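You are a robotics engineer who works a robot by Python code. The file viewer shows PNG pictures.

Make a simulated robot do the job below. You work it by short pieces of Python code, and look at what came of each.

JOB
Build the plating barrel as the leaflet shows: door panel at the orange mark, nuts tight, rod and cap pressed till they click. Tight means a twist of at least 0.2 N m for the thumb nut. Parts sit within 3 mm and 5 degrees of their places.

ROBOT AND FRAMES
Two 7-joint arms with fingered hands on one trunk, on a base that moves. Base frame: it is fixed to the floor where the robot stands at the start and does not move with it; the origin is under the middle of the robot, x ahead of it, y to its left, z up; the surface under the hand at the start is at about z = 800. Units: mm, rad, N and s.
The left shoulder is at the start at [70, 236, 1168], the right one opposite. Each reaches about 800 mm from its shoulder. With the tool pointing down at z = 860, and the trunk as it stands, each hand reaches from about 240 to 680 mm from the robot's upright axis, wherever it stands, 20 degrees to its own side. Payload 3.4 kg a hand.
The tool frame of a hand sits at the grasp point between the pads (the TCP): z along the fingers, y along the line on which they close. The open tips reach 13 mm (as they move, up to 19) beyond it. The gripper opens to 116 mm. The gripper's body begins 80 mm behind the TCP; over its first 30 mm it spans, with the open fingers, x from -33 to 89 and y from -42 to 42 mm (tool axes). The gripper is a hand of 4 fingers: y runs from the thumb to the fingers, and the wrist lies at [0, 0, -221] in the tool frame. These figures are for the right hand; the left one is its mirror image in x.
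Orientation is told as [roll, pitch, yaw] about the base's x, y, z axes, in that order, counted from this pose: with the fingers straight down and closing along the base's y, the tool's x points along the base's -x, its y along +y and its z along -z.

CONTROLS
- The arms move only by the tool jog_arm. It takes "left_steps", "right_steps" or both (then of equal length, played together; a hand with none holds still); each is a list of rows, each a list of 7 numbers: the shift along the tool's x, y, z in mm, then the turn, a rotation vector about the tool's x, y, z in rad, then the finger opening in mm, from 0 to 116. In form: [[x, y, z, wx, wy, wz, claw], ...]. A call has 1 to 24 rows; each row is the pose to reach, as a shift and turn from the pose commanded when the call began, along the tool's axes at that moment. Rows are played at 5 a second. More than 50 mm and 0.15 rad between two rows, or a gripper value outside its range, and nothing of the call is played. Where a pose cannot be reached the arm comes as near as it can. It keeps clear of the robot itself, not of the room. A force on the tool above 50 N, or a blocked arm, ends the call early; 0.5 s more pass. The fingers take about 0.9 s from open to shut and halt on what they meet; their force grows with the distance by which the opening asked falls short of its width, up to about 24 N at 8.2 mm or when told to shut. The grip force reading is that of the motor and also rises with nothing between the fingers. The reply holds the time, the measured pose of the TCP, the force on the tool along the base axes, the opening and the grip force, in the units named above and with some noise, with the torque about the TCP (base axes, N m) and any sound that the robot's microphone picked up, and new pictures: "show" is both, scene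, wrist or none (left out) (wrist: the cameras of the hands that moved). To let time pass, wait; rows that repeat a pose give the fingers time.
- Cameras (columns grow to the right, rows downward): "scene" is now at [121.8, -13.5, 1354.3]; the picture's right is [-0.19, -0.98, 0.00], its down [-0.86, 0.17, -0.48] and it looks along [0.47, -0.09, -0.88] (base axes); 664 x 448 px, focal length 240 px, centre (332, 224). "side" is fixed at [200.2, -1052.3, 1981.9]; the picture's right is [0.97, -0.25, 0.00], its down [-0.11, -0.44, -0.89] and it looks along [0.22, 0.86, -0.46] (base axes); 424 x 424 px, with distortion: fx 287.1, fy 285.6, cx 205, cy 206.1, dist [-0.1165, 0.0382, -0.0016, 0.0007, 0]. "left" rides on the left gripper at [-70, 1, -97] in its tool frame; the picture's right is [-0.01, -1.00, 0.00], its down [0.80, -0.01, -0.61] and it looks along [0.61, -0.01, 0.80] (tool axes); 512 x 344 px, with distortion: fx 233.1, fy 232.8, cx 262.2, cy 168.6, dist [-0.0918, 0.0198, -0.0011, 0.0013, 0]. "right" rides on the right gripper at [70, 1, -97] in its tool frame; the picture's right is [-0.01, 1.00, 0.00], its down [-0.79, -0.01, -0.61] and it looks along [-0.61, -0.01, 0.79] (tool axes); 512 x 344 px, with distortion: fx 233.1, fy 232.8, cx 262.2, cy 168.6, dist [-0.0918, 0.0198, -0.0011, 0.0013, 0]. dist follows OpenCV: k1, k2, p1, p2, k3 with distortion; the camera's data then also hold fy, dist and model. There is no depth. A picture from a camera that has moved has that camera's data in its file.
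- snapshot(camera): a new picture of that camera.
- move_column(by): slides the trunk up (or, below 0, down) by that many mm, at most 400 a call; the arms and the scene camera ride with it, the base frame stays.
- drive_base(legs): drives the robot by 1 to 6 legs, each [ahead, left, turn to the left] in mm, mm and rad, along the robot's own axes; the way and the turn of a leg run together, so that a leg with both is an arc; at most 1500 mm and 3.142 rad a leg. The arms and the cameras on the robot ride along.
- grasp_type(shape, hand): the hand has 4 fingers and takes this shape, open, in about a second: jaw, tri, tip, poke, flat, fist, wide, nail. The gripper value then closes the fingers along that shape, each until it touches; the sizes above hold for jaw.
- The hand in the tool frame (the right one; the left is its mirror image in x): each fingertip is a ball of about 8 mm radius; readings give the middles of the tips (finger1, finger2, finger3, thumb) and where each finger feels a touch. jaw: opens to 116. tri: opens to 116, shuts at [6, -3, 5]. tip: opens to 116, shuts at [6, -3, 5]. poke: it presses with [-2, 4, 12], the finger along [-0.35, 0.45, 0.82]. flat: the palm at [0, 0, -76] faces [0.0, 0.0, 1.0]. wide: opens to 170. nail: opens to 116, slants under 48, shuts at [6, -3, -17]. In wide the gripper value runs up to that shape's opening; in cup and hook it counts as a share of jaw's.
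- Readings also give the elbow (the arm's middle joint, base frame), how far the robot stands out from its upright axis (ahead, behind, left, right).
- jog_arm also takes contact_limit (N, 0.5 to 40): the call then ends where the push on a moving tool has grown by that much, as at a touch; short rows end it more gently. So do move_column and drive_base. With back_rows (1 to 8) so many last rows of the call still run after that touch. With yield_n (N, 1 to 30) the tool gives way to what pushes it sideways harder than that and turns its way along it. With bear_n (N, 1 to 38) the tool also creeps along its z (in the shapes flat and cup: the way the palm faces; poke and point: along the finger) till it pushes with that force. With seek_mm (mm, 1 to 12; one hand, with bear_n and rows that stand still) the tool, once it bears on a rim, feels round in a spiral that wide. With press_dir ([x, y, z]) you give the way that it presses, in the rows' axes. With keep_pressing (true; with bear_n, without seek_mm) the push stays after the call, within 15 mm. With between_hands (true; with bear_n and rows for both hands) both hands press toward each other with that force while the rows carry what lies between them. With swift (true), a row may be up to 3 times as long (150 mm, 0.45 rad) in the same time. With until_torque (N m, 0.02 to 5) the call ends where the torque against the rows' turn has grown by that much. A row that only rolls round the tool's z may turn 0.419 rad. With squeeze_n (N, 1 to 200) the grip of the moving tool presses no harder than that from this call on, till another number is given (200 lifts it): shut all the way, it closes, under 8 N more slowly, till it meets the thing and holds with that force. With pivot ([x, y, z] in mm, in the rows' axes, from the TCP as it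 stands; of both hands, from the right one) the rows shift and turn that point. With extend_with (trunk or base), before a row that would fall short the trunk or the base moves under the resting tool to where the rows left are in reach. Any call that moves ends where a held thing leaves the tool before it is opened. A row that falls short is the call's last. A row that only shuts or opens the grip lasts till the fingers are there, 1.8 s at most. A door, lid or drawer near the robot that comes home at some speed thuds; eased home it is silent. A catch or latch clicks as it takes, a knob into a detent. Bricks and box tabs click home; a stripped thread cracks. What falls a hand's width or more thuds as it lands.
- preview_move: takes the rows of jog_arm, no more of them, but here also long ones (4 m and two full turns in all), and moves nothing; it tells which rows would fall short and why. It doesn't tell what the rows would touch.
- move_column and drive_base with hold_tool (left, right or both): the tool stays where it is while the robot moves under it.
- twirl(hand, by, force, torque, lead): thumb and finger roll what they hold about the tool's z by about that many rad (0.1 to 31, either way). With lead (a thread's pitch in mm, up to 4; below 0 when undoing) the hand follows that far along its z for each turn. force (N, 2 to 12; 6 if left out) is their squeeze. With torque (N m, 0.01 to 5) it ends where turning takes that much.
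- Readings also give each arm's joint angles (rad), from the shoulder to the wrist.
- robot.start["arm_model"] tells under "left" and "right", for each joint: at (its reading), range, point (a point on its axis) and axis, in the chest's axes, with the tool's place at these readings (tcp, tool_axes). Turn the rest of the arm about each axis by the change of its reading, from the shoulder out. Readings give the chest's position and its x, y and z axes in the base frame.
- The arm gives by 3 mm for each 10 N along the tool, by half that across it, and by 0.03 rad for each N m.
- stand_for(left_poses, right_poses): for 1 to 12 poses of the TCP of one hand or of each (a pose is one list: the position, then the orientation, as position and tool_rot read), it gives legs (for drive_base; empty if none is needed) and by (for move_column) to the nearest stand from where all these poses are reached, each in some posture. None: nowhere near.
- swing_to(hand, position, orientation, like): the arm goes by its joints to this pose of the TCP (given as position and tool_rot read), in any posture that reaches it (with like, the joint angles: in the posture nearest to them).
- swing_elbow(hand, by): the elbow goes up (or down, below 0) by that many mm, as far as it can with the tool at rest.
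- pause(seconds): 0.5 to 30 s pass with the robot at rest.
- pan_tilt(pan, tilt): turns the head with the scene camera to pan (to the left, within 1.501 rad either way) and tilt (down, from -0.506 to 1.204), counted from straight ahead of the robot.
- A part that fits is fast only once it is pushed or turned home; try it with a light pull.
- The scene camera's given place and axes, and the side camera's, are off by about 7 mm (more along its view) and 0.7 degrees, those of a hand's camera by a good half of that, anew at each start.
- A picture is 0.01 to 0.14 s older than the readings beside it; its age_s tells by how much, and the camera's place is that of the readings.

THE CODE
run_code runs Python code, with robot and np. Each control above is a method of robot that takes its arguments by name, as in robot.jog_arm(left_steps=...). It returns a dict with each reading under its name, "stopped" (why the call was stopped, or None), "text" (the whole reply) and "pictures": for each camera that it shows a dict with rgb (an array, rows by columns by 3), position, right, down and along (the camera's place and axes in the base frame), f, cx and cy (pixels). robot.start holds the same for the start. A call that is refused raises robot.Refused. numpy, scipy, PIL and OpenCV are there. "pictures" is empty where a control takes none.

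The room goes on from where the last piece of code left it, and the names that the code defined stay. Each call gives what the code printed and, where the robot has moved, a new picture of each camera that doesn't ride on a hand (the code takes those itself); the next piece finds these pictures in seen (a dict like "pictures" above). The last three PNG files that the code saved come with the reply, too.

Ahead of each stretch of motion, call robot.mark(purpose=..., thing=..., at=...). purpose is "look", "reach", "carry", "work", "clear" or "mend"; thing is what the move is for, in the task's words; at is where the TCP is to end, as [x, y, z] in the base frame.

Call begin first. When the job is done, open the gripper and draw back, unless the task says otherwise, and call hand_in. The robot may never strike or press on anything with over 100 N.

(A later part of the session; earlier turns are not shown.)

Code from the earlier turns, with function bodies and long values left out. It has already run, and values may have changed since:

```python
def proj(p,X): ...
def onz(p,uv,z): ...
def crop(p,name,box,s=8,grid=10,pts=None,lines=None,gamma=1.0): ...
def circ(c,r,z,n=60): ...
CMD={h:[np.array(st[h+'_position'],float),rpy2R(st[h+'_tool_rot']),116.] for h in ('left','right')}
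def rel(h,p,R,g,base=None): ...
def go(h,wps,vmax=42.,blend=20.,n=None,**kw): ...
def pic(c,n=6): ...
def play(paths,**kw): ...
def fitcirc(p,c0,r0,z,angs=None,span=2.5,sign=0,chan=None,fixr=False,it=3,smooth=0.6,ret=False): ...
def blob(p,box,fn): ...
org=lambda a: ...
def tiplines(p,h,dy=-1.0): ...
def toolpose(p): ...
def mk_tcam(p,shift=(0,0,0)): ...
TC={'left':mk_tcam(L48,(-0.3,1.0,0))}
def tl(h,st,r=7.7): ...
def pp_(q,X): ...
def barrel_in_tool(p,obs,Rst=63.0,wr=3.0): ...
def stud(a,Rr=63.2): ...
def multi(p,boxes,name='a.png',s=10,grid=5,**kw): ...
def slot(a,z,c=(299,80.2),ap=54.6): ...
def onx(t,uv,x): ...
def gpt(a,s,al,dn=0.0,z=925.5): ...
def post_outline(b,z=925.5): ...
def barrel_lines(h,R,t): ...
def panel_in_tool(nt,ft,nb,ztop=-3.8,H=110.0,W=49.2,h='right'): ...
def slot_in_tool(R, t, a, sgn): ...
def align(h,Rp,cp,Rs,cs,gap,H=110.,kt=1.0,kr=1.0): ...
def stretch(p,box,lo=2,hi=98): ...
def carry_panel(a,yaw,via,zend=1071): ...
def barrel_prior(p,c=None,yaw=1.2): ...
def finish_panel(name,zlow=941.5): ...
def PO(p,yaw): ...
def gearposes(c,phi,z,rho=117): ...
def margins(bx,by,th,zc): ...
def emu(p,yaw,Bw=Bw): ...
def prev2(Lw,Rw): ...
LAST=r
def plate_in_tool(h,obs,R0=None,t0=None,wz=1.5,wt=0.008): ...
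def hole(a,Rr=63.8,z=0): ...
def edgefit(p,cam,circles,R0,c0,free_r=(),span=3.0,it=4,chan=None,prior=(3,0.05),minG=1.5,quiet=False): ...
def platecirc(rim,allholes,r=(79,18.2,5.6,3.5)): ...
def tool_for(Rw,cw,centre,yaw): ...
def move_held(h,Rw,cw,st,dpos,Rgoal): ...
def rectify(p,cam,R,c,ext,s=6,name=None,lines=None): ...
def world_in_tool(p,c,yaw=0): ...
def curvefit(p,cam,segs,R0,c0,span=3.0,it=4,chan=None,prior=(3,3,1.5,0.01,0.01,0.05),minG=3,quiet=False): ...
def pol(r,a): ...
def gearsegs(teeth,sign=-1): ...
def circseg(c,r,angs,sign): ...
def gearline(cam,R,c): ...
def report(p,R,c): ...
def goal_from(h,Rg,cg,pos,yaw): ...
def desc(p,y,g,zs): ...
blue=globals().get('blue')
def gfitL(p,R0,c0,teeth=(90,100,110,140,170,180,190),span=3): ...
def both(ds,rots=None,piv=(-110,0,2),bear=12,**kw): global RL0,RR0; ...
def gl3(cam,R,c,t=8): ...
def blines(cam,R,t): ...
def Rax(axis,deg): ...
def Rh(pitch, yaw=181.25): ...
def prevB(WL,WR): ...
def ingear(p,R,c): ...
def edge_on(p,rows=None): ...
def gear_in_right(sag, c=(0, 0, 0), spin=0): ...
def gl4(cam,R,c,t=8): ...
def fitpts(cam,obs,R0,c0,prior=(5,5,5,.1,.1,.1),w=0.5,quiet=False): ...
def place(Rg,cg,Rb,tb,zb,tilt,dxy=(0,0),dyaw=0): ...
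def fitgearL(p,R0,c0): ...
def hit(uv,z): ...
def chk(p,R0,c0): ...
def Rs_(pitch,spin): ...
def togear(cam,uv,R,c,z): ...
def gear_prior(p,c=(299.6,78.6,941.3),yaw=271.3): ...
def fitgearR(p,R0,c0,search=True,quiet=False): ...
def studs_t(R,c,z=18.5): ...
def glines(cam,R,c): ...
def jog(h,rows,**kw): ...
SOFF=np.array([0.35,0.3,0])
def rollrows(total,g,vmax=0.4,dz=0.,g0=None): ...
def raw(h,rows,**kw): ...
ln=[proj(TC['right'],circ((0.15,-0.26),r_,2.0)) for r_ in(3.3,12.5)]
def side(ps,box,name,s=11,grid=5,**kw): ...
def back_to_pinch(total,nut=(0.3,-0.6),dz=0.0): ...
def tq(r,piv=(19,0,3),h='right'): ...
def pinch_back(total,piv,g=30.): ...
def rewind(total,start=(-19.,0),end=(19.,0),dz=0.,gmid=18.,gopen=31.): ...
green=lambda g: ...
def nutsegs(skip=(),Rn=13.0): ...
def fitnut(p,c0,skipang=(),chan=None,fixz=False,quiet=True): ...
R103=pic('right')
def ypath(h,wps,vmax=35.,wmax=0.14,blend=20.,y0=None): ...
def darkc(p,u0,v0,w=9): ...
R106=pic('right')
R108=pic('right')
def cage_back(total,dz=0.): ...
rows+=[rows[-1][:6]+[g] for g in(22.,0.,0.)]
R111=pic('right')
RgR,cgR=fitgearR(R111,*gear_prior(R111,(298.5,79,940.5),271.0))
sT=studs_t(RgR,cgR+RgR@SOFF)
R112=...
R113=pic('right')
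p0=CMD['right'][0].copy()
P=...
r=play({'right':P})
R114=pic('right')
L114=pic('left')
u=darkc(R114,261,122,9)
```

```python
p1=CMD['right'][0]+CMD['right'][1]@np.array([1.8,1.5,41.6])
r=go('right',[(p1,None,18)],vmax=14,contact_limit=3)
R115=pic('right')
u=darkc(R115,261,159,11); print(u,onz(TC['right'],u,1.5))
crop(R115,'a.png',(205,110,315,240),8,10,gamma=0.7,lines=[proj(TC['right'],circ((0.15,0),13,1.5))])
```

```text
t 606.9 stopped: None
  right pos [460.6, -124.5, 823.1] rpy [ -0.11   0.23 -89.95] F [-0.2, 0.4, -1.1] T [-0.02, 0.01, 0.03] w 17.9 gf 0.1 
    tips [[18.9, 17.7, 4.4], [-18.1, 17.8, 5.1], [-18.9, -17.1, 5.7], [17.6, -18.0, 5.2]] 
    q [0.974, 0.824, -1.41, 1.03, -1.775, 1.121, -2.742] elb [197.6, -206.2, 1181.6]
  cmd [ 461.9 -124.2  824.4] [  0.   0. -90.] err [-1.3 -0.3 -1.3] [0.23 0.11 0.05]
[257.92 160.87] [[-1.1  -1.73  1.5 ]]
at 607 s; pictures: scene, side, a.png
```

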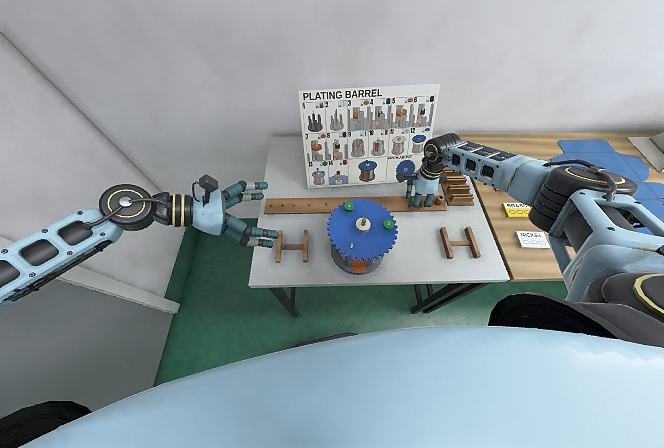

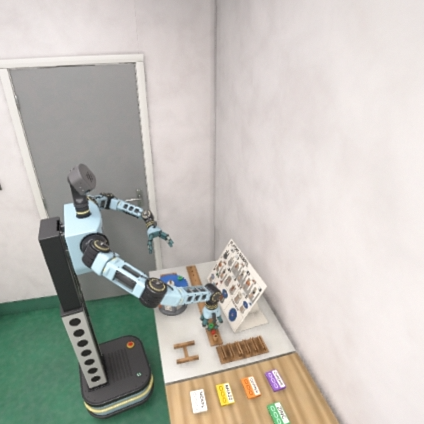

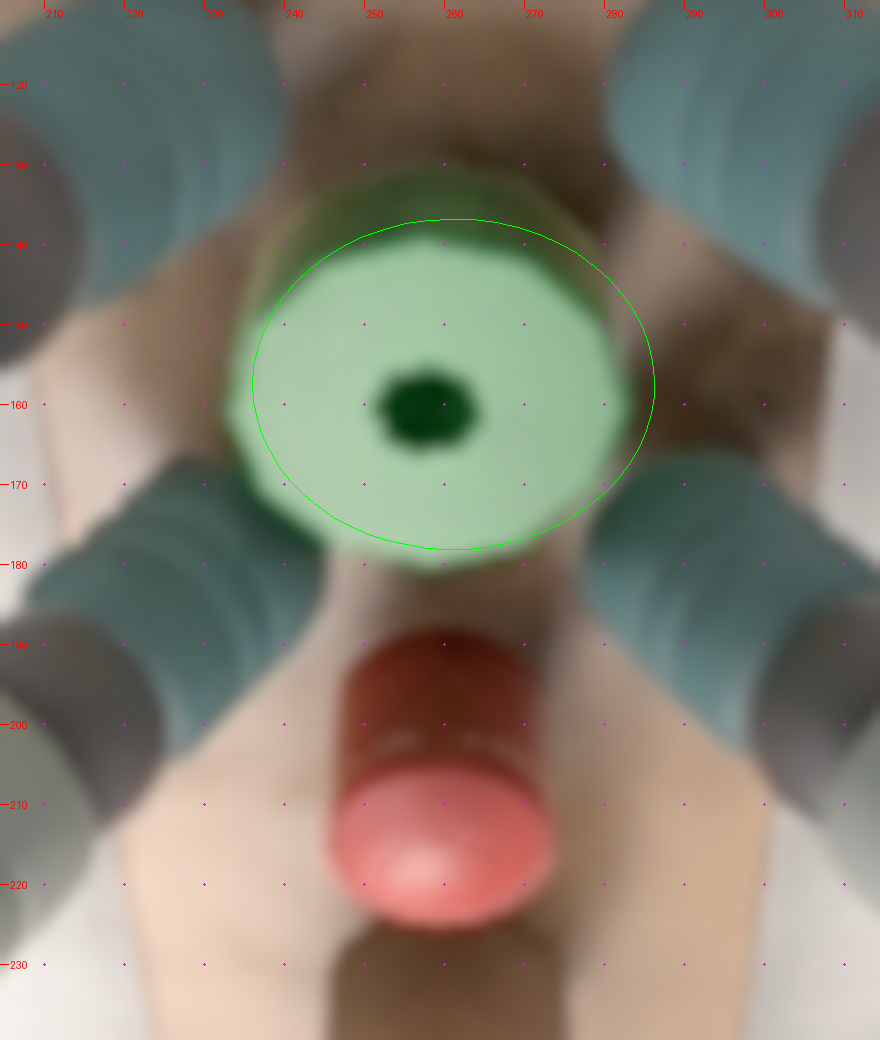

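```python
p1=CMD['right'][0]+CMD['right'][1]@np.array([-1.0,-1.7,0.0])
r=play({'right':[(p1,CMD['right'][1].copy(),g) for g in (12,4,0,0)]})
robot.mark(purpose='carry',thing='green thumb nut',at=[242.7,111.,960.])
r=go('right',[(CMD['right'][0]+[0,0,16],None,0)],vmax=8,n=3)
R116=pic('right'); u=darkc(R116,261,159,9); print(u)
side([R106,R116],(215,110,305,200),'a.png',s=8,gamma=0.7,lines=[proj(TC['right'],circ((0.15,0),13,2.0))])
P=ypath('right',[((452,-105,930),276,0),((395,-25,1003),295,0),((300,75,1008),322,0),((245,109,1000),338,0),((243,111,983),340,0)],y0=270,wmax=0.145,vmax=36)
print(len(P)); print(np.array([p for p,_,_ in P]).round(0))
print(robot.preview_move(right_steps=[[float(v) for v in rel('right',*x)] for x in P])['text'].split('\n')[0])
```

```text
t 608.9 stopped: None
  right pos [460.4, -124.9, 822.8] rpy [  0.     0.23 -89.95] F [0.2, 0.4, -0.2] T [-0.01, -0.02, 0.01] w 0.0 gf 23.8 
    tips [[19.1, 3.0, 2.0], [-18.5, 4.7, 2.9], [-19.1, -3.7, 2.6], [18.4, -3.3, 3.4]] 
    q [0.972, 0.829, -1.41, 1.037, -1.775, 1.119, -2.74] elb [197.3, -205.1, 1181.7]
  + left_mean force : [0.02, 0.26, -0.03]
  + right_mean force : [-0.1, 0.09, 0.23]
t 609.9 stopped: None
  right pos [458.4, -124.9, 837.9] rpy [  0.     0.23 -89.95] F [1.0, 0.3, -0.6] T [0.01, -0.04, 0.0] w 0.0 gf 24.1 
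    tips [[19.1, 3.0, 2.0], [-18.5, 4.7, 2.9], [-19.1, -3.7, 2.6], [18.4, -3.3, 3.4]] 
    q [0.991, 0.869, -1.407, 1.103, -1.778, 1.148, -2.714] elb [193.6, -214.0, 1193.0]
  cmd [ 460.2 -125.2  840.4] [  0.   0. -90.] err [-1.8  0.3 -2.5] [0.23 0.   0.05]
[261.64 160.01]
14
[[ 459. -123.  850.]
 [ 457. -117.  879.]
 [ 453. -109.  914.]
 [ 443.  -92.  942.]
 [ 426.  -69.  963.]
 [ 409.  -45.  985.]
 [ 391.  -21. 1002.]
 [ 367.    5. 1004.]
 [ 342.   31. 1006.]
 [ 317.   57. 1007.]
 [ 291.   80. 1007.]
 [ 263.   98. 1003.]
 [ 245.  109.  992.]
 [ 243.  111.  983.]]
every row is in reach
at 610 s; pictures: scene, side, a.png
```

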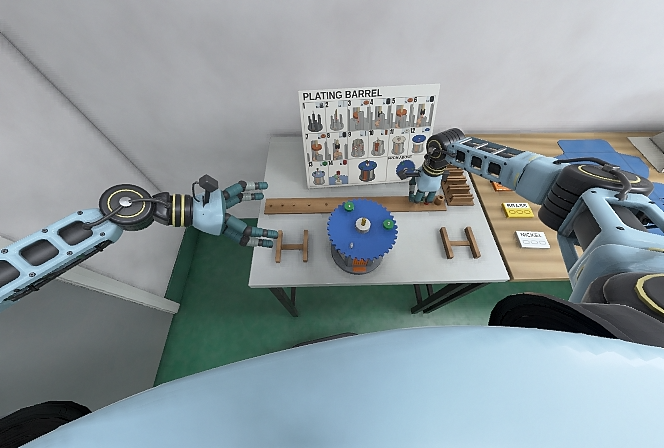

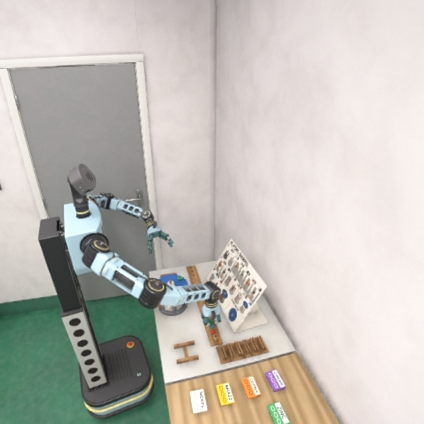

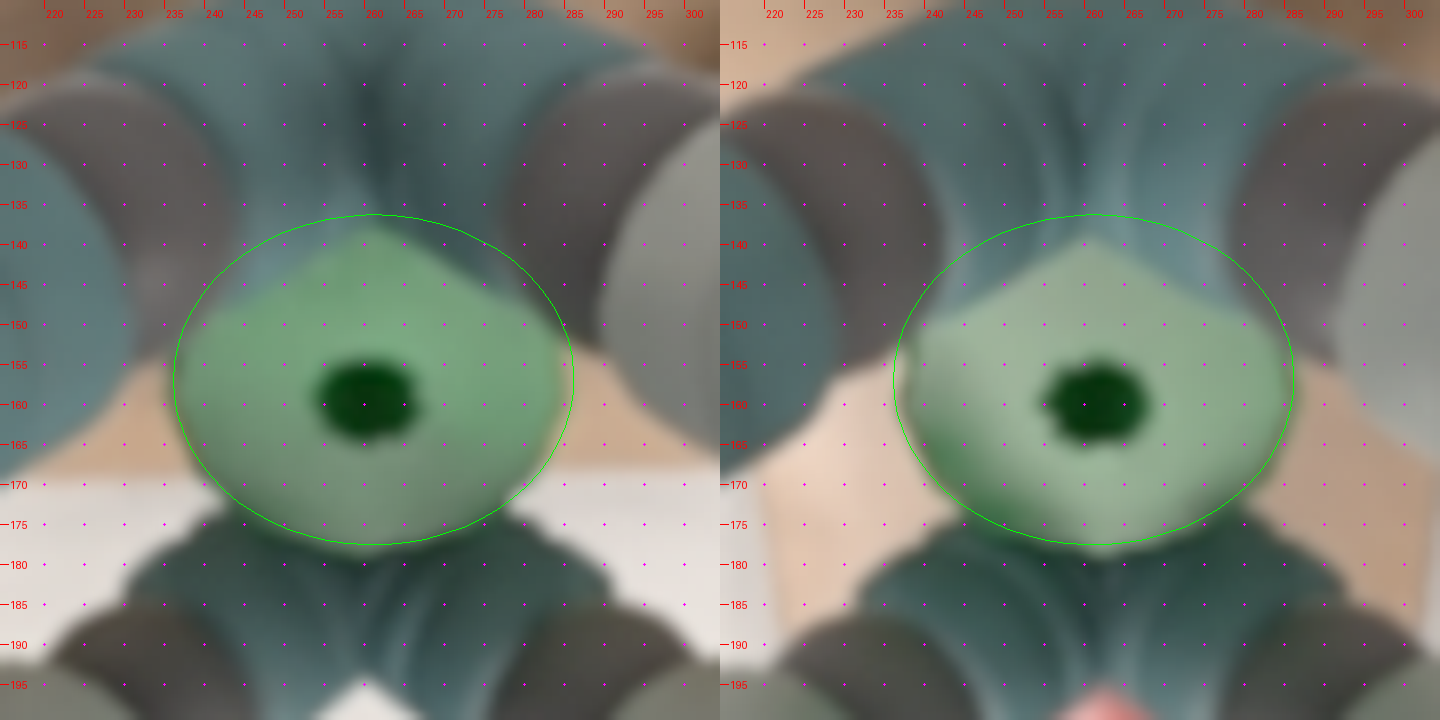

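```python
r=play({'right':P})
R117=pic('right'); L115=pic('left')
RgR,cgR=fitgearR(R117,*gear_prior(R117,(297.8,79.3,940.2),270.2)); report(R117,RgR,cgR); sT=studs_t(RgR,cgR+RgR@SOFF); print(sT)
print(darkc(R117,261,159,9))
crop(R117,'a.png',(110,40,410,260),4,0,lines=glines(TC['right'],RgR,cgR),gamma=0.7)
crop(L115,'b.png',(295,10,385,90),11,5,gamma=0.7)
```

```text
t 613.6 stopped: None
  right pos [242.2, 111.8, 980.9] rpy [  0.23  -0.17 -20.23] F [-0.9, 0.2, 0.9] T [0.01, 0.0, -0.01] w 0.0 gf 23.3 
    tips [[19.1, 3.0, 2.0], [-18.5, 4.7, 2.9], [-19.1, -3.7, 2.6], [18.4, -3.3, 3.4]] 
    q [1.196, 0.789, -1.517, 2.22, -1.915, 1.559, -2.752] elb [218.9, -193.3, 1218.8]
n 58 of 64 med px 0.44 c [-61.86  -9.94  42.55] drot [ 0.02 -0.06  0.73]
   base: [296.99  81.2  938.5 ] rot [ -0.03  -0.06 -89.07]
{'C': array([-85.34, -69.57,  23.81]), 'A': array([-102.33,   39.62,   24.38]), 'B': array([ 0.73, -0.26, 23.95])}
[261.87 160.11]
at 614 s; pictures: scene, side, a.png, b.png
```

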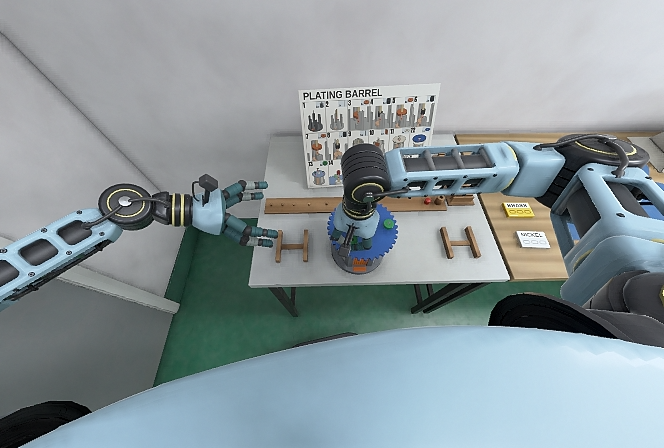

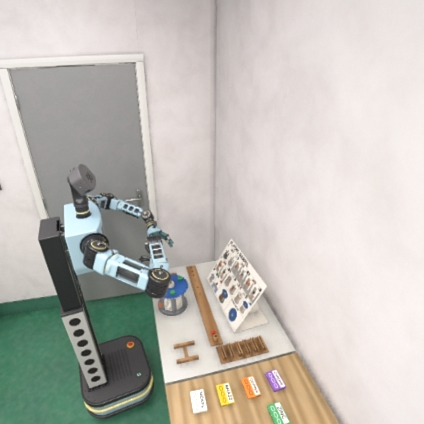

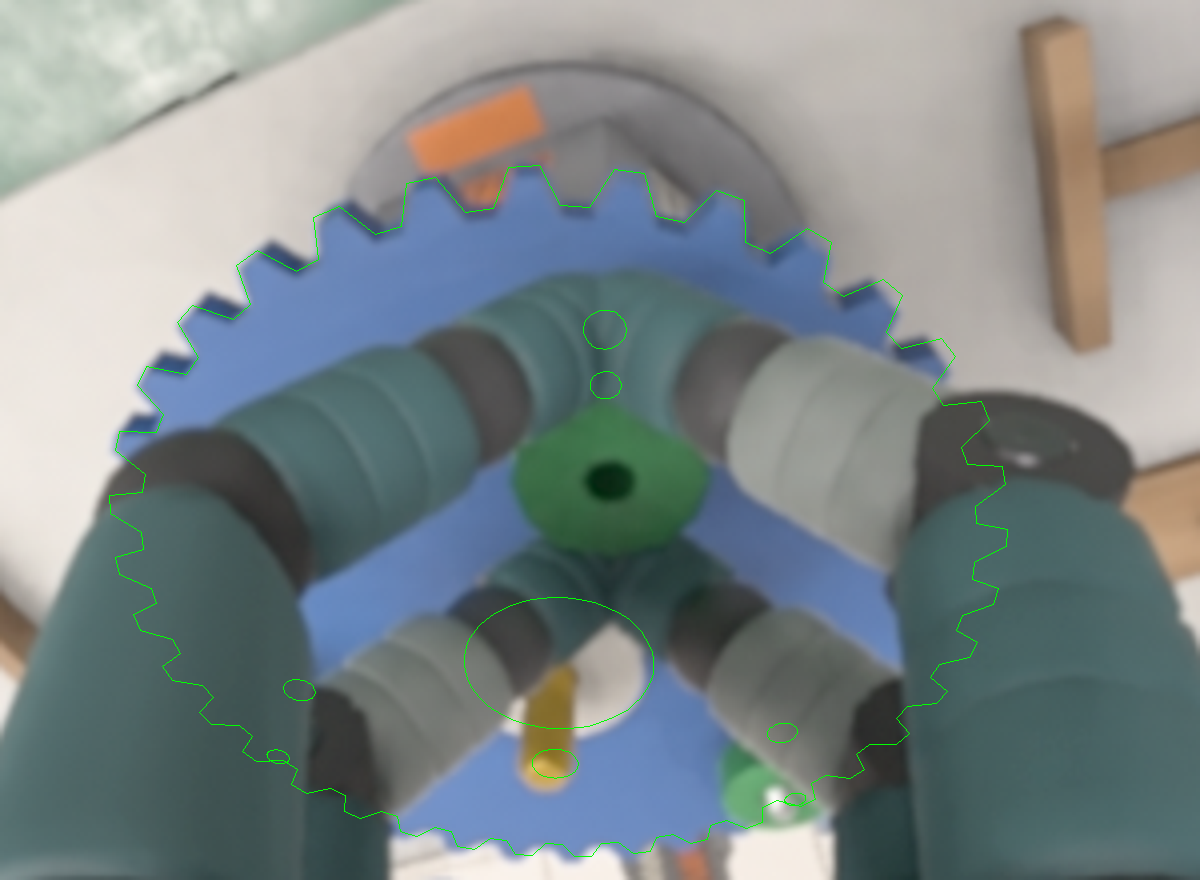

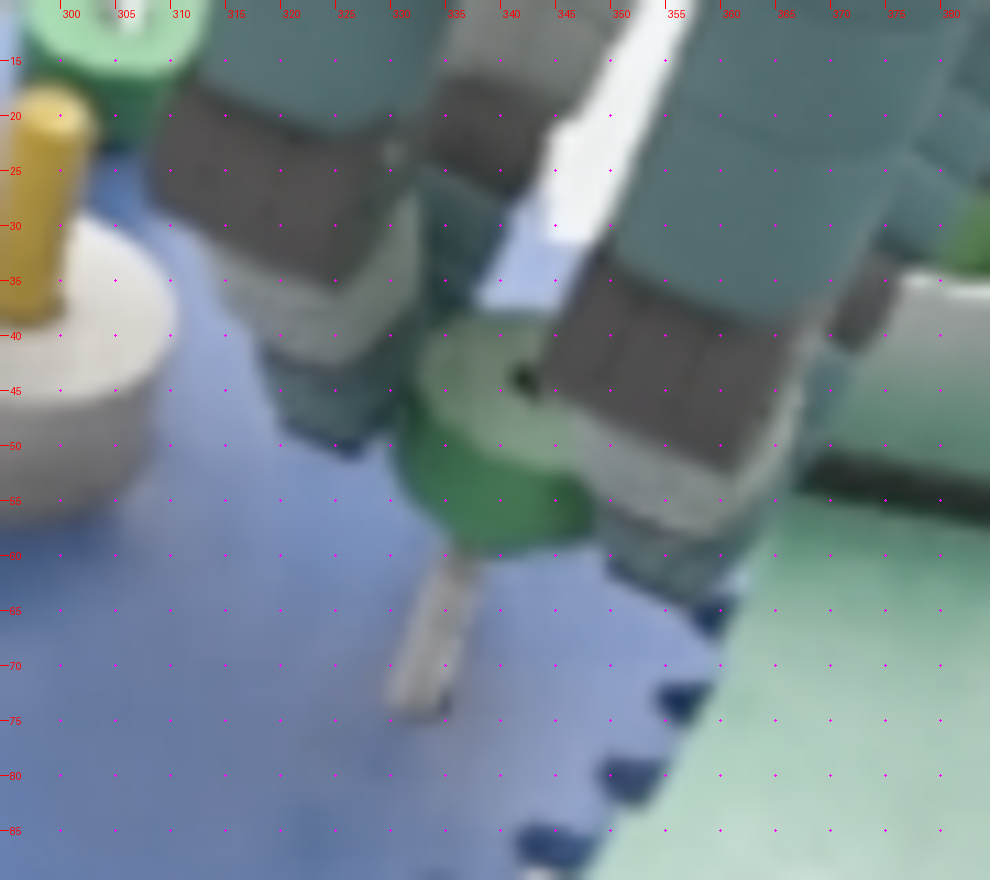

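```python
def silfit(p,R,c,teeth,it=3):
    cam=TC[p['cam']]
    for i in range(it):
        P,N,_=gearsegs(teeth); o=R.T@(cam['position']-c); f=((o-P)[:,:2]*N[:,:2]).sum(1)/np.linalg.norm((o-P)[:,:2],axis=1)
        k=np.arange(len(P))%8//2   # 0 flank,1 tip,2 flank,3 root
        Q=P.copy(); Q[f>0,2]=-8
        # keep the bottom edge only where no top face hides it
        qq=proj(cam,Q@R.T+c); X=np.array([togear(cam,u,R,c,0) for u in qq]); rr=np.linalg.norm(X[:,:2],axis=1); an=(np.degrees(np.arctan2(X[:,1],X[:,0]))+5)%10-5
        rim=np.interp(abs(an),[0,1.45,3.5,5],[90,90,84,84]); ok=(f<=0)|(rr>rim+0.2)
        R,c,E=curvefit(p,cam,[(Q[ok],N[ok],-1)],R,c,chan=blue,prior=(3,3,1.5,.004,.004,.04),span=3 if i==0 else 2,quiet=i<it-1)
    return R,c
q=proj(TC['right'],np.array([pol(87,a) for a in range(0,360,10)])@RgR.T+cgR); print({a:tuple(x.round(0)) for a,x in zip(range(0,360,10),q)})
R1,c1=fitpts(TC['right'],[((0,0,38.5),(246,233.5)),(hole(120,z=19.5),(303.3,239)),(hole(240,z=19),proj(TC['right'],sT['B'])[0])],RgR,cgR,prior=(3,3,1,.003,.003,.05))
near=[a for a,x in zip(range(0,360,10),q) if x[1]<96+0.33*abs(x[0]-262)]; far=[a for a,x in zip(range(0,360,10),q) if x[1]>240 and 215<x[0]<290]
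R2,c2=silfit(R117,R1,c1,near+far); report(R117,R2,c2); print(studs_t(R2,c2+R2@SOFF))
crop(R117,'a.png',(110,40,410,260),4,0,lines=glines(TC['right'],R2,c2),gamma=0.7)
```

```text
{0: (np.float64(163.0), np.float64(218.0)), 10: (np.float64(174.0), np.float64(228.0)), 20: (np.float64(186.0), np.float64(236.0)), 30: (np.float64(199.0), np.float64(242.0)), 40: (np.float64(213.0), np.float64(247.0)), 50: (np.float64(227.0), np.float64(250.0)), 60: (np.float64(241.0), np.float64(252.0)), 70: (np.float64(255.0), np.float64(252.0)), 80: (np.float64(269.0), np.float64(251.0)), 90: (np.float64(283.0), np.float64(248.0)), 100: (np.float64(297.0), np.float64(244.0)), 110: (np.float64(310.0), np.float64(239.0)), 120: (np.float64(322.0), np.float64(232.0)), 130: (np.float64(333.0), np.float64(223.0)), 140: (np.float64(342.0), np.float64(213.0)), 150: (np.float64(350.0), np.float64(202.0)), 160: (np.float64(355.0), np.float64(189.0)), 170: (np.float64(357.0), np.float64(175.0)), 180: (np.float64(357.0), np.float64(160.0)), 190: (np.float64(352.0), np.float64(144.0)), 200: (np.float64(343.0), np.float64(129.0)), 210: (np.float64(329.0), np.float64(115.0)), 220: (np.float64(312.0), np.float64(102.0)), 230: (np.float64(290.0), np.float64(93.0)), 240: (np.float64(266.0), np.float64(87.0)), 250: (np.float64(241.0), np.float64(86.0)), 260: (np.float64(216.0), np.float64(89.0)), 270: (np.float64(194.0), np.float64(97.0)), 280: (np.float64(174.0), np.float64(108.0)), 290: (np.float64(159.0), np.float64(121.0)), 300: (np.float64(149.0), np.float64(136.0)), 310: (np.float64(143.0), np.float64(151.0)), 320: (np.float64(141.0), np.float64(167.0)), 330: (np.float64(142.0), np.float64(181.0)), 340: (np.float64(147.0), np.float64(195.0)), 350: (np.float64(154.0), np.float64(207.0))}
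res [-0.5, -3.4, 1.2, 1.9, 0.0, 0.1] x [ 1.97 -0.62 -0.47] [-0.08 -0.06 -1.67]
n 103 of 104 med px 0.2 c [-63.98 -11.39  42.41] drot [0.01 0.03 0.  ]
   base: [298.48  79.11 938.64] rot [  0.7    0.34 -90.08]
{'C': array([-86.41, -71.66,  24.47]), 'A': array([-105.34,   37.21,   23.64]), 'B': array([-1.59, -0.84, 23.61])}
at 614 s; pictures: a.png
```

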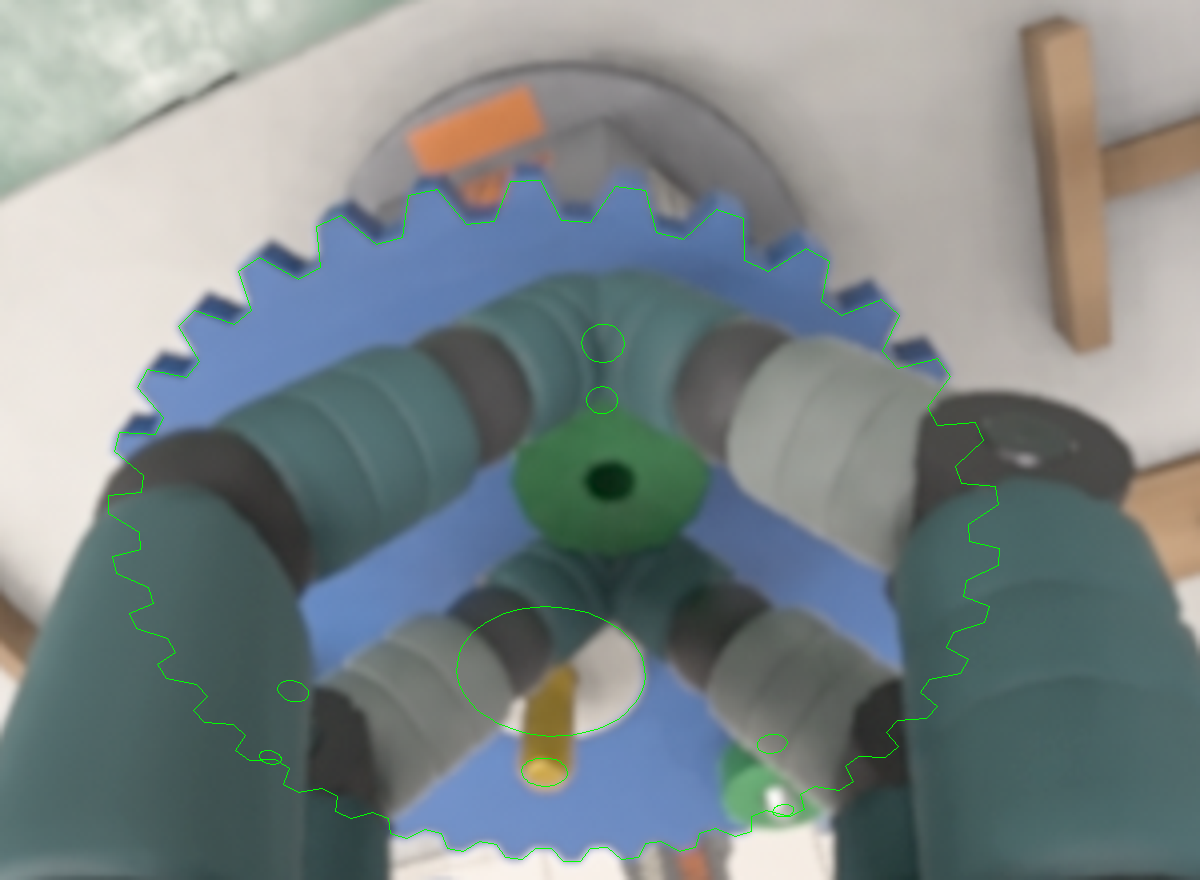

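```python
r=jog('right',[[-1.0,-0.6,1.8,0,0,0,0],[-1.6,-1.0,4,0,0,0,0]])
R118=pic('right'); L116=pic('left')
R3,c3=silfit(R118,R2,c2+[1.6,1.0,-4],near+far); report(R118,R3,c3); print(studs_t(R3,c3+R3@SOFF)); print(onz(TC['right'],darkc(R118,261,159,9),0.5))
crop(L116,'b.png',(315,30,365,85),16,5,gamma=0.7)
```

```text
t 614.4 stopped: None
  right pos [243.4, 109.2, 977.8] rpy [  0.11  -0.11 -20.23] F [0.8, 0.6, -0.1] T [0.01, -0.01, 0.0] w 0.0 gf 23.9 
    tips [[19.1, 3.0, 2.0], [-18.5, 4.7, 2.9], [-19.1, -3.7, 2.6], [18.4, -3.3, 3.4]] 
    q [1.189, 0.799, -1.522, 2.217, -1.923, 1.55, -2.763] elb [219.8, -196.0, 1216.3]
n 104 of 104 med px 0.25 c [-62.26  -9.08  38.36] drot [0.   0.01 0.  ]
   base: [298.78  79.2  939.55] rot [  0.65   0.26 -90.05]
{'C': array([-84.69, -69.36,  20.43]), 'A': array([-103.55,   39.52,   19.48]), 'B': array([ 0.18,  1.41, 19.67])}
[[0.03 0.34 0.5 ]]
at 614 s; pictures: scene, side, b.png
```

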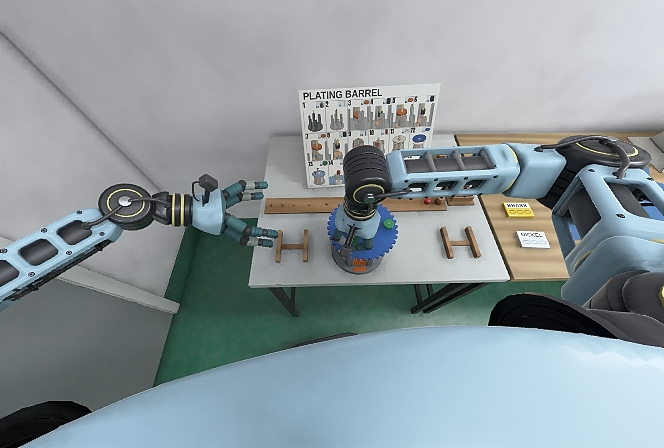

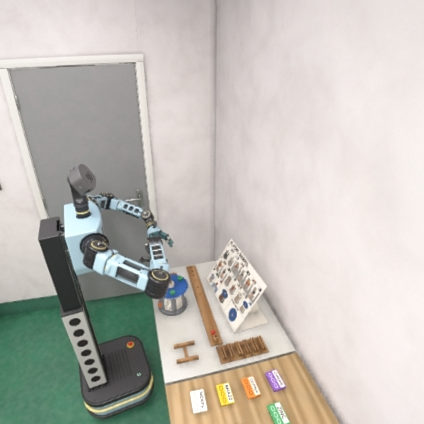

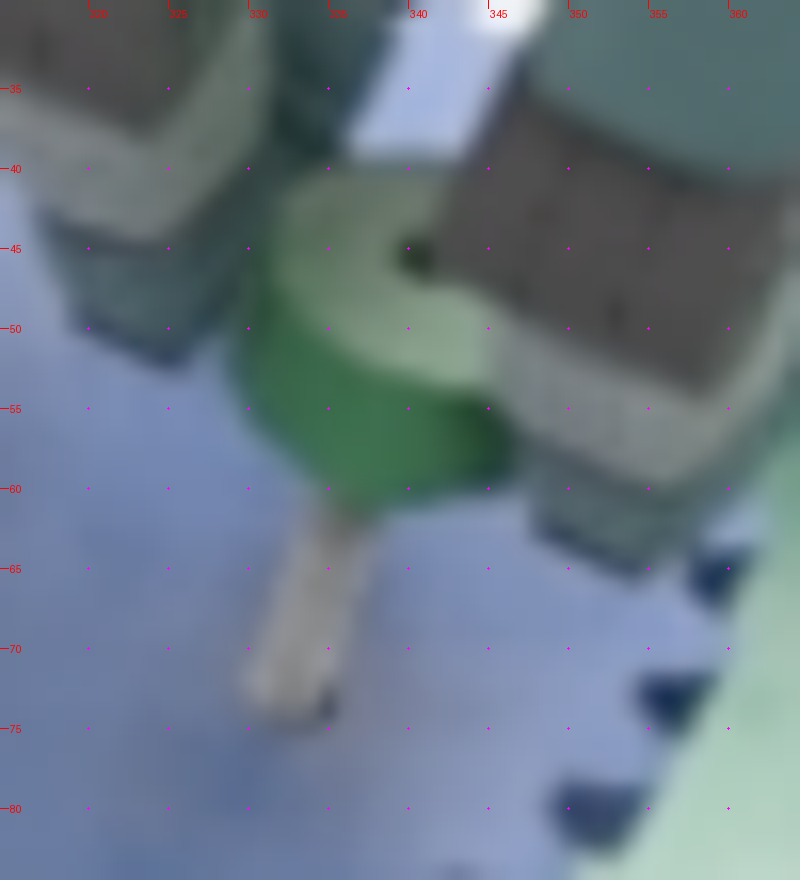

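```python
zs=[0.5,1.5,3,5,7,9.5,12,14.5,16.5,18,19.2,20.3,21.3]
r=jog('right',[[0.1,1.05,z,0,0,0,0] for z in zs],contact_limit=2)
R119=pic('right'); L117=pic('left')
side([R108,R119],(228,125,294,190),'a.png',gamma=0.55,lines=ln)
crop(L117,'b.png',(310,40,365,90),14,5,gamma=0.7)
```

```text
t 617.2 stopped: stopped in row 12 (right hand): the force on the tool changed by as much as was asked; the commanded pose now lies on the row's line, as far along as the tool got
  right pos [243.3, 111.3, 959.0] rpy [  0.11  -0.17 -20.23] F [1.5, 0.3, -1.3] T [0.03, -0.01, 0.0] w 0.0 gf 24.2 
    tips [[19.1, 3.0, 2.0], [-18.5, 4.7, 2.9], [-19.1, -3.7, 2.6], [18.4, -3.3, 3.4]] 
    q [1.161, 0.791, -1.552, 2.19, -1.969, 1.517, -2.768] elb [219.4, -195.5, 1212.5]
  + stopped in row 12 (right hand) : the force on the tool changed by as much as was asked; the commanded pose now lies on the row's line, as far along as the tool got
at 617 s; pictures: scene, side, a.png, b.png
```

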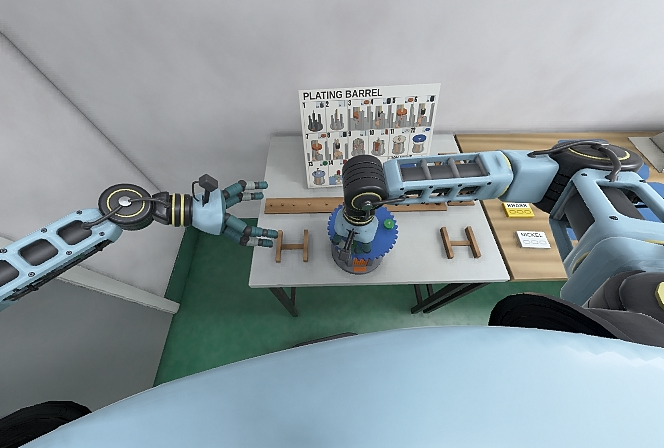

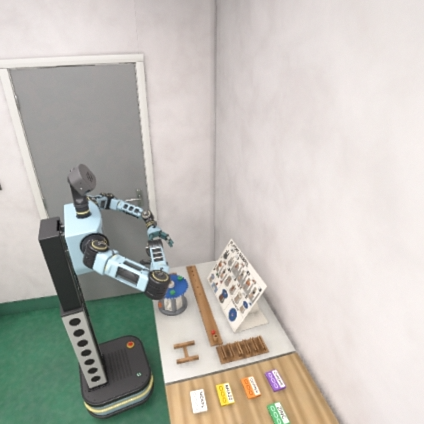

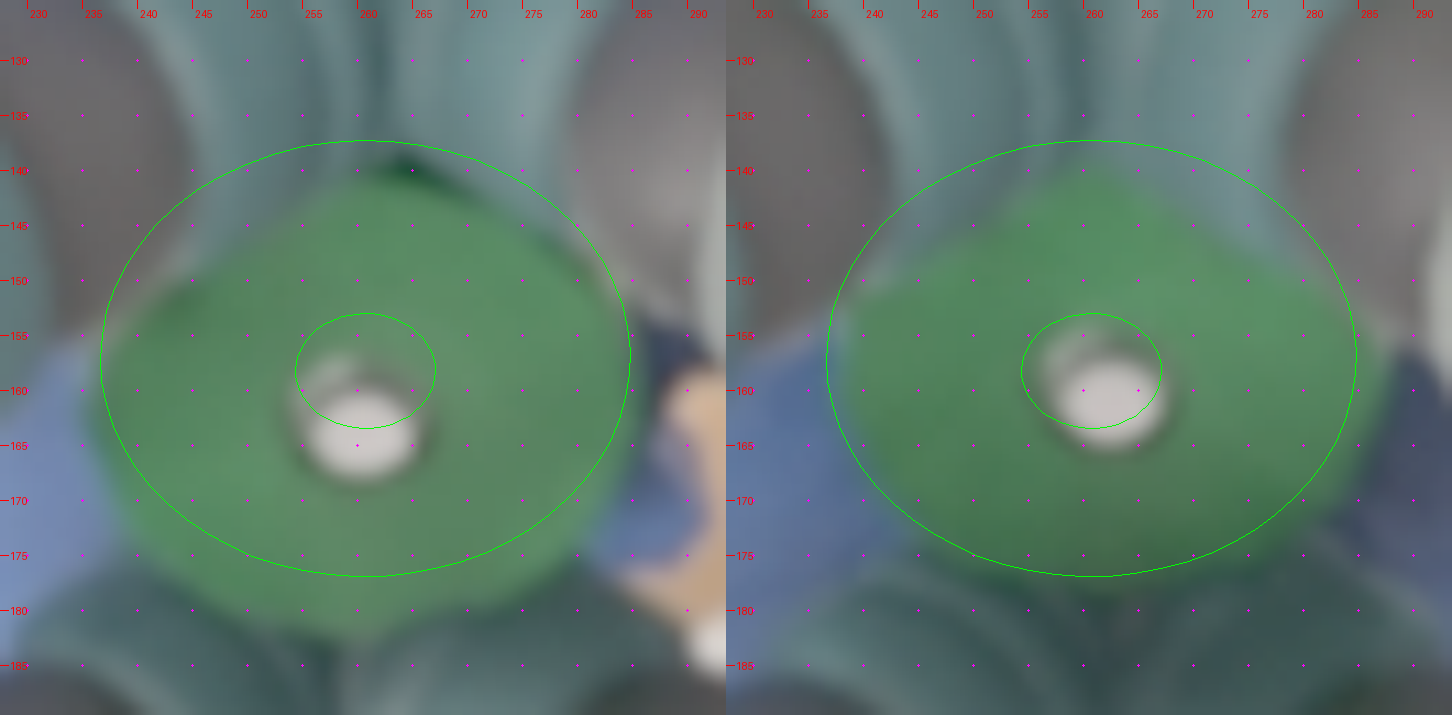

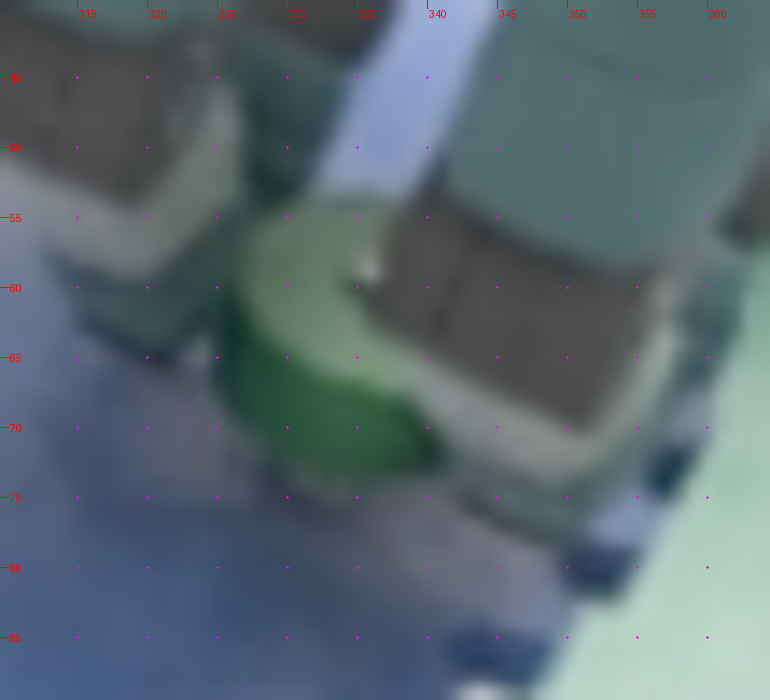

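```python
robot.mark(purpose='work',thing='green thumb nut',at=[243.3,111.,956.5])
r=raw('right',rollrows(5.4,0),until_torque=0.2,bear_n=2); R120=pic('right')
side([R119,R120],(228,125,294,190),'a.png',gamma=0.55,lines=ln)
```

```text
t 620.8 stopped: None
  right pos [244.1, 109.9, 957.8] rpy [ 0.   -0.11 30.31] F [2.3, 1.0, 1.4] T [0.0, 0.0, 0.03] w 0.0 gf 24.0 
    tips [[19.1, 3.0, 2.0], [-18.5, 4.7, 2.9], [-19.1, -3.7, 2.6], [18.4, -3.3, 3.4]] 
    q [0.482, 0.588, -0.876, 2.189, -2.344, 1.937, 2.347] elb [145.6, -165.8, 1088.9]
at 621 s; pictures: scene, side, a.png
```

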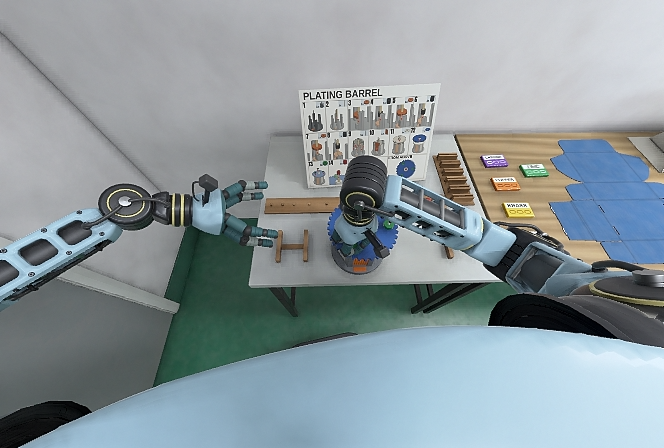

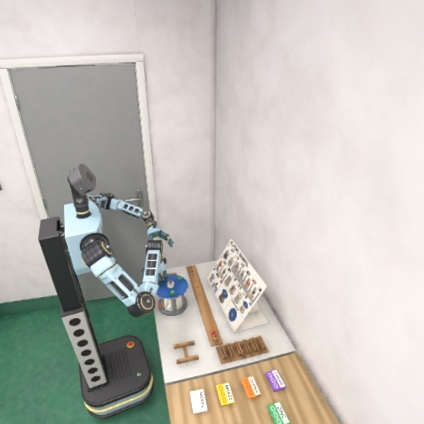

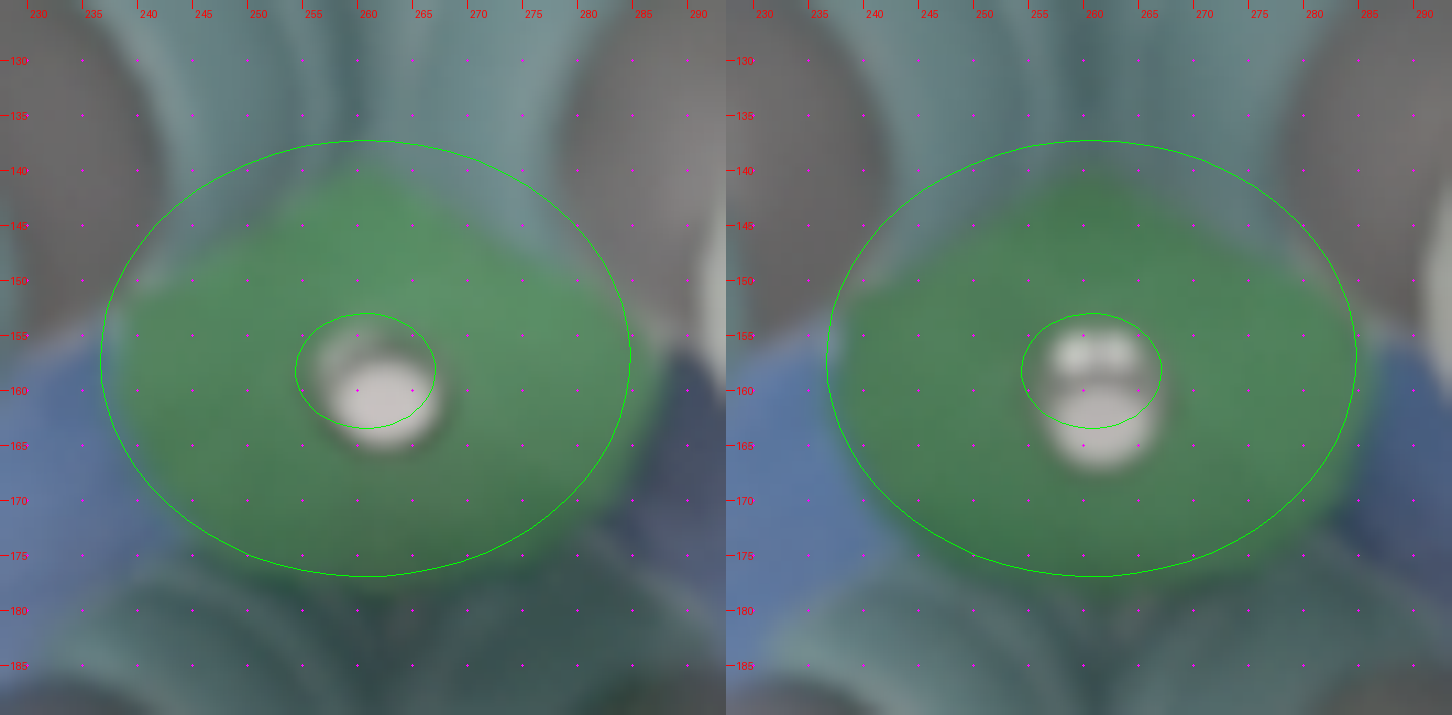

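```python
PS=[]; tot=5.4; prev=5.43
for k in range(4):
    r=cage_back(prev,dz=(0.6,0.5,0.3,0.0)[k])
    r=raw('right',rollrows(5.15,0),until_torque=0.2); tot+=5.15; prev=5.15
    PS.append(pic('right'))
    if r['stopped'] or r['right_joint angles'][5]>1.99: break
print(tot)
side(PS,(236,135,286,182),'a.png',s=7,gamma=0.55,lines=ln)
```

```text
t 626.0 stopped: None
  right pos [243.8, 109.6, 957.3] rpy [  0.34  -0.17 -18.33] F [0.2, 1.2, 1.0] T [0.0, 0.01, 0.0] w 0.0 gf 6.5 
    tips [[19.2, 4.2, 5.2], [-19.6, 8.3, 4.5], [-19.2, -4.3, 5.0], [17.8, -7.5, 4.2]] 
    q [1.257, 0.789, -1.655, 2.19, -1.937, 1.449, -2.779] elb [228.1, -193.1, 1224.8]
  + right_touch : [[14.0, 1.0, 5.8], [-15.3, 3.1, 4.9], [-12.6, -0.8, 3.7], None]
t 629.4 stopped: None
  right pos [243.4, 110.7, 957.5] rpy [ 0.   -0.06 46.52] F [1.1, 1.4, 0.7] T [0.04, -0.02, 0.04] w 0.0 gf 17.3 
    tips [[19.2, 1.7, 4.8], [-19.4, 4.4, 4.0], [-19.0, -0.8, 2.6], [19.0, -4.3, 3.5]] 
    q [0.677, 0.695, -1.073, 2.185, -2.197, 1.801, 2.182] elb [173.1, -182.8, 1127.4]
t 634.8 stopped: stopped in row 16 (right hand): the held thing left the tool; the commanded pose is now the measured one
  right pos [243.7, 110.4, 956.1] rpy [  0.29   0.   -18.16] F [1.4, 1.1, -0.5] T [0.02, -0.02, 0.01] w 0.2 gf 23.7 
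    tips [[19.0, 4.2, 4.0], [-19.5, 2.2, 2.9], [-18.9, -5.2, 1.8], [17.9, -5.2, 3.5]] 
    q [1.255, 0.785, -1.655, 2.187, -1.937, 1.449, -2.78] elb [222.5, -190.1, 1227.0]
  + stopped in row 16 (right hand) : the held thing left the tool; the commanded pose is now the measured one
t 638.7 stopped: None
  right pos [243.4, 111.6, 957.0] rpy [ 0.   -0.06 46.7 ] F [0.3, 0.7, -0.9] T [0.0, 0.02, 0.02] w 0.1 gf 16.3 
    tips [[19.2, 3.2, 2.2], [-18.5, 3.6, 4.1], [-19.3, -2.8, 2.0], [19.7, -4.4, 2.9]] 
    q [0.649, 0.681, -1.045, 2.185, -2.217, 1.822, 2.164] elb [172.2, -181.2, 1122.5]
t 644.2 stopped: stopped in row 16 (right hand): the held thing left the tool; the commanded pose is now the measured one
  right pos [244.0, 111.6, 957.1] rpy [  0.29   0.   -17.99] F [0.3, 0.2, 0.0] T [-0.02, 0.02, -0.02] w 0.1 gf 17.2 
    tips [[19.1, 4.4, 4.5], [-18.4, 5.5, 4.6], [-18.8, -5.2, 4.1], [18.9, -7.3, 3.6]] 
    q [1.244, 0.789, -1.637, 2.189, -1.937, 1.459, -2.787] elb [221.6, -191.5, 1219.9]
  + stopped in row 16 (right hand) : the held thing left the tool; the commanded pose is now the measured one
t 648.5 stopped: None
  right pos [244.0, 109.7, 958.0] rpy [-0.06 -0.23 46.87] F [0.7, 1.6, 2.6] T [0.04, -0.02, 0.03] w 0.1 gf 24.4 
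    tips [[19.1, 4.4, 4.5], [-19.7, 5.0, 5.1], [-18.8, -4.0, 4.2], [18.4, -6.5, 3.6]] 
    q [0.703, 0.705, -1.101, 2.189, -2.187, 1.782, 2.19] elb [177.9, -186.0, 1130.9]
t 653.5 stopped: None
  right pos [243.3, 110.3, 955.6] rpy [  0.46  -0.11 -18.11] F [-0.5, 0.2, -0.2] T [0.0, 0.04, -0.01] w 0.1 gf 18.2 
    tips [[19.1, 4.4, 4.5], [-19.5, 3.9, 3.8], [-18.8, -3.4, 4.2], [19.1, -3.6, 3.7]] 
    q [1.265, 0.794, -1.665, 2.19, -1.934, 1.436, -2.784] elb [223.6, -193.8, 1226.3]
t 657.5 stopped: None
  right pos [244.3, 109.7, 956.9] rpy [ 0.   -0.06 46.75] F [-0.3, -1.4, -1.5] T [0.02, 0.0, 0.03] w 0.1 gf 16.8 
    tips [[19.6, 4.0, 3.3], [-19.5, 3.9, 3.8], [-18.8, -3.4, 4.2], [19.2, -2.3, 3.3]] 
    q [0.705, 0.705, -1.101, 2.185, -2.185, 1.784, 2.189] elb [179.4, -185.8, 1131.4]
26.0
at 658 s; pictures: scene, side, a.png
```

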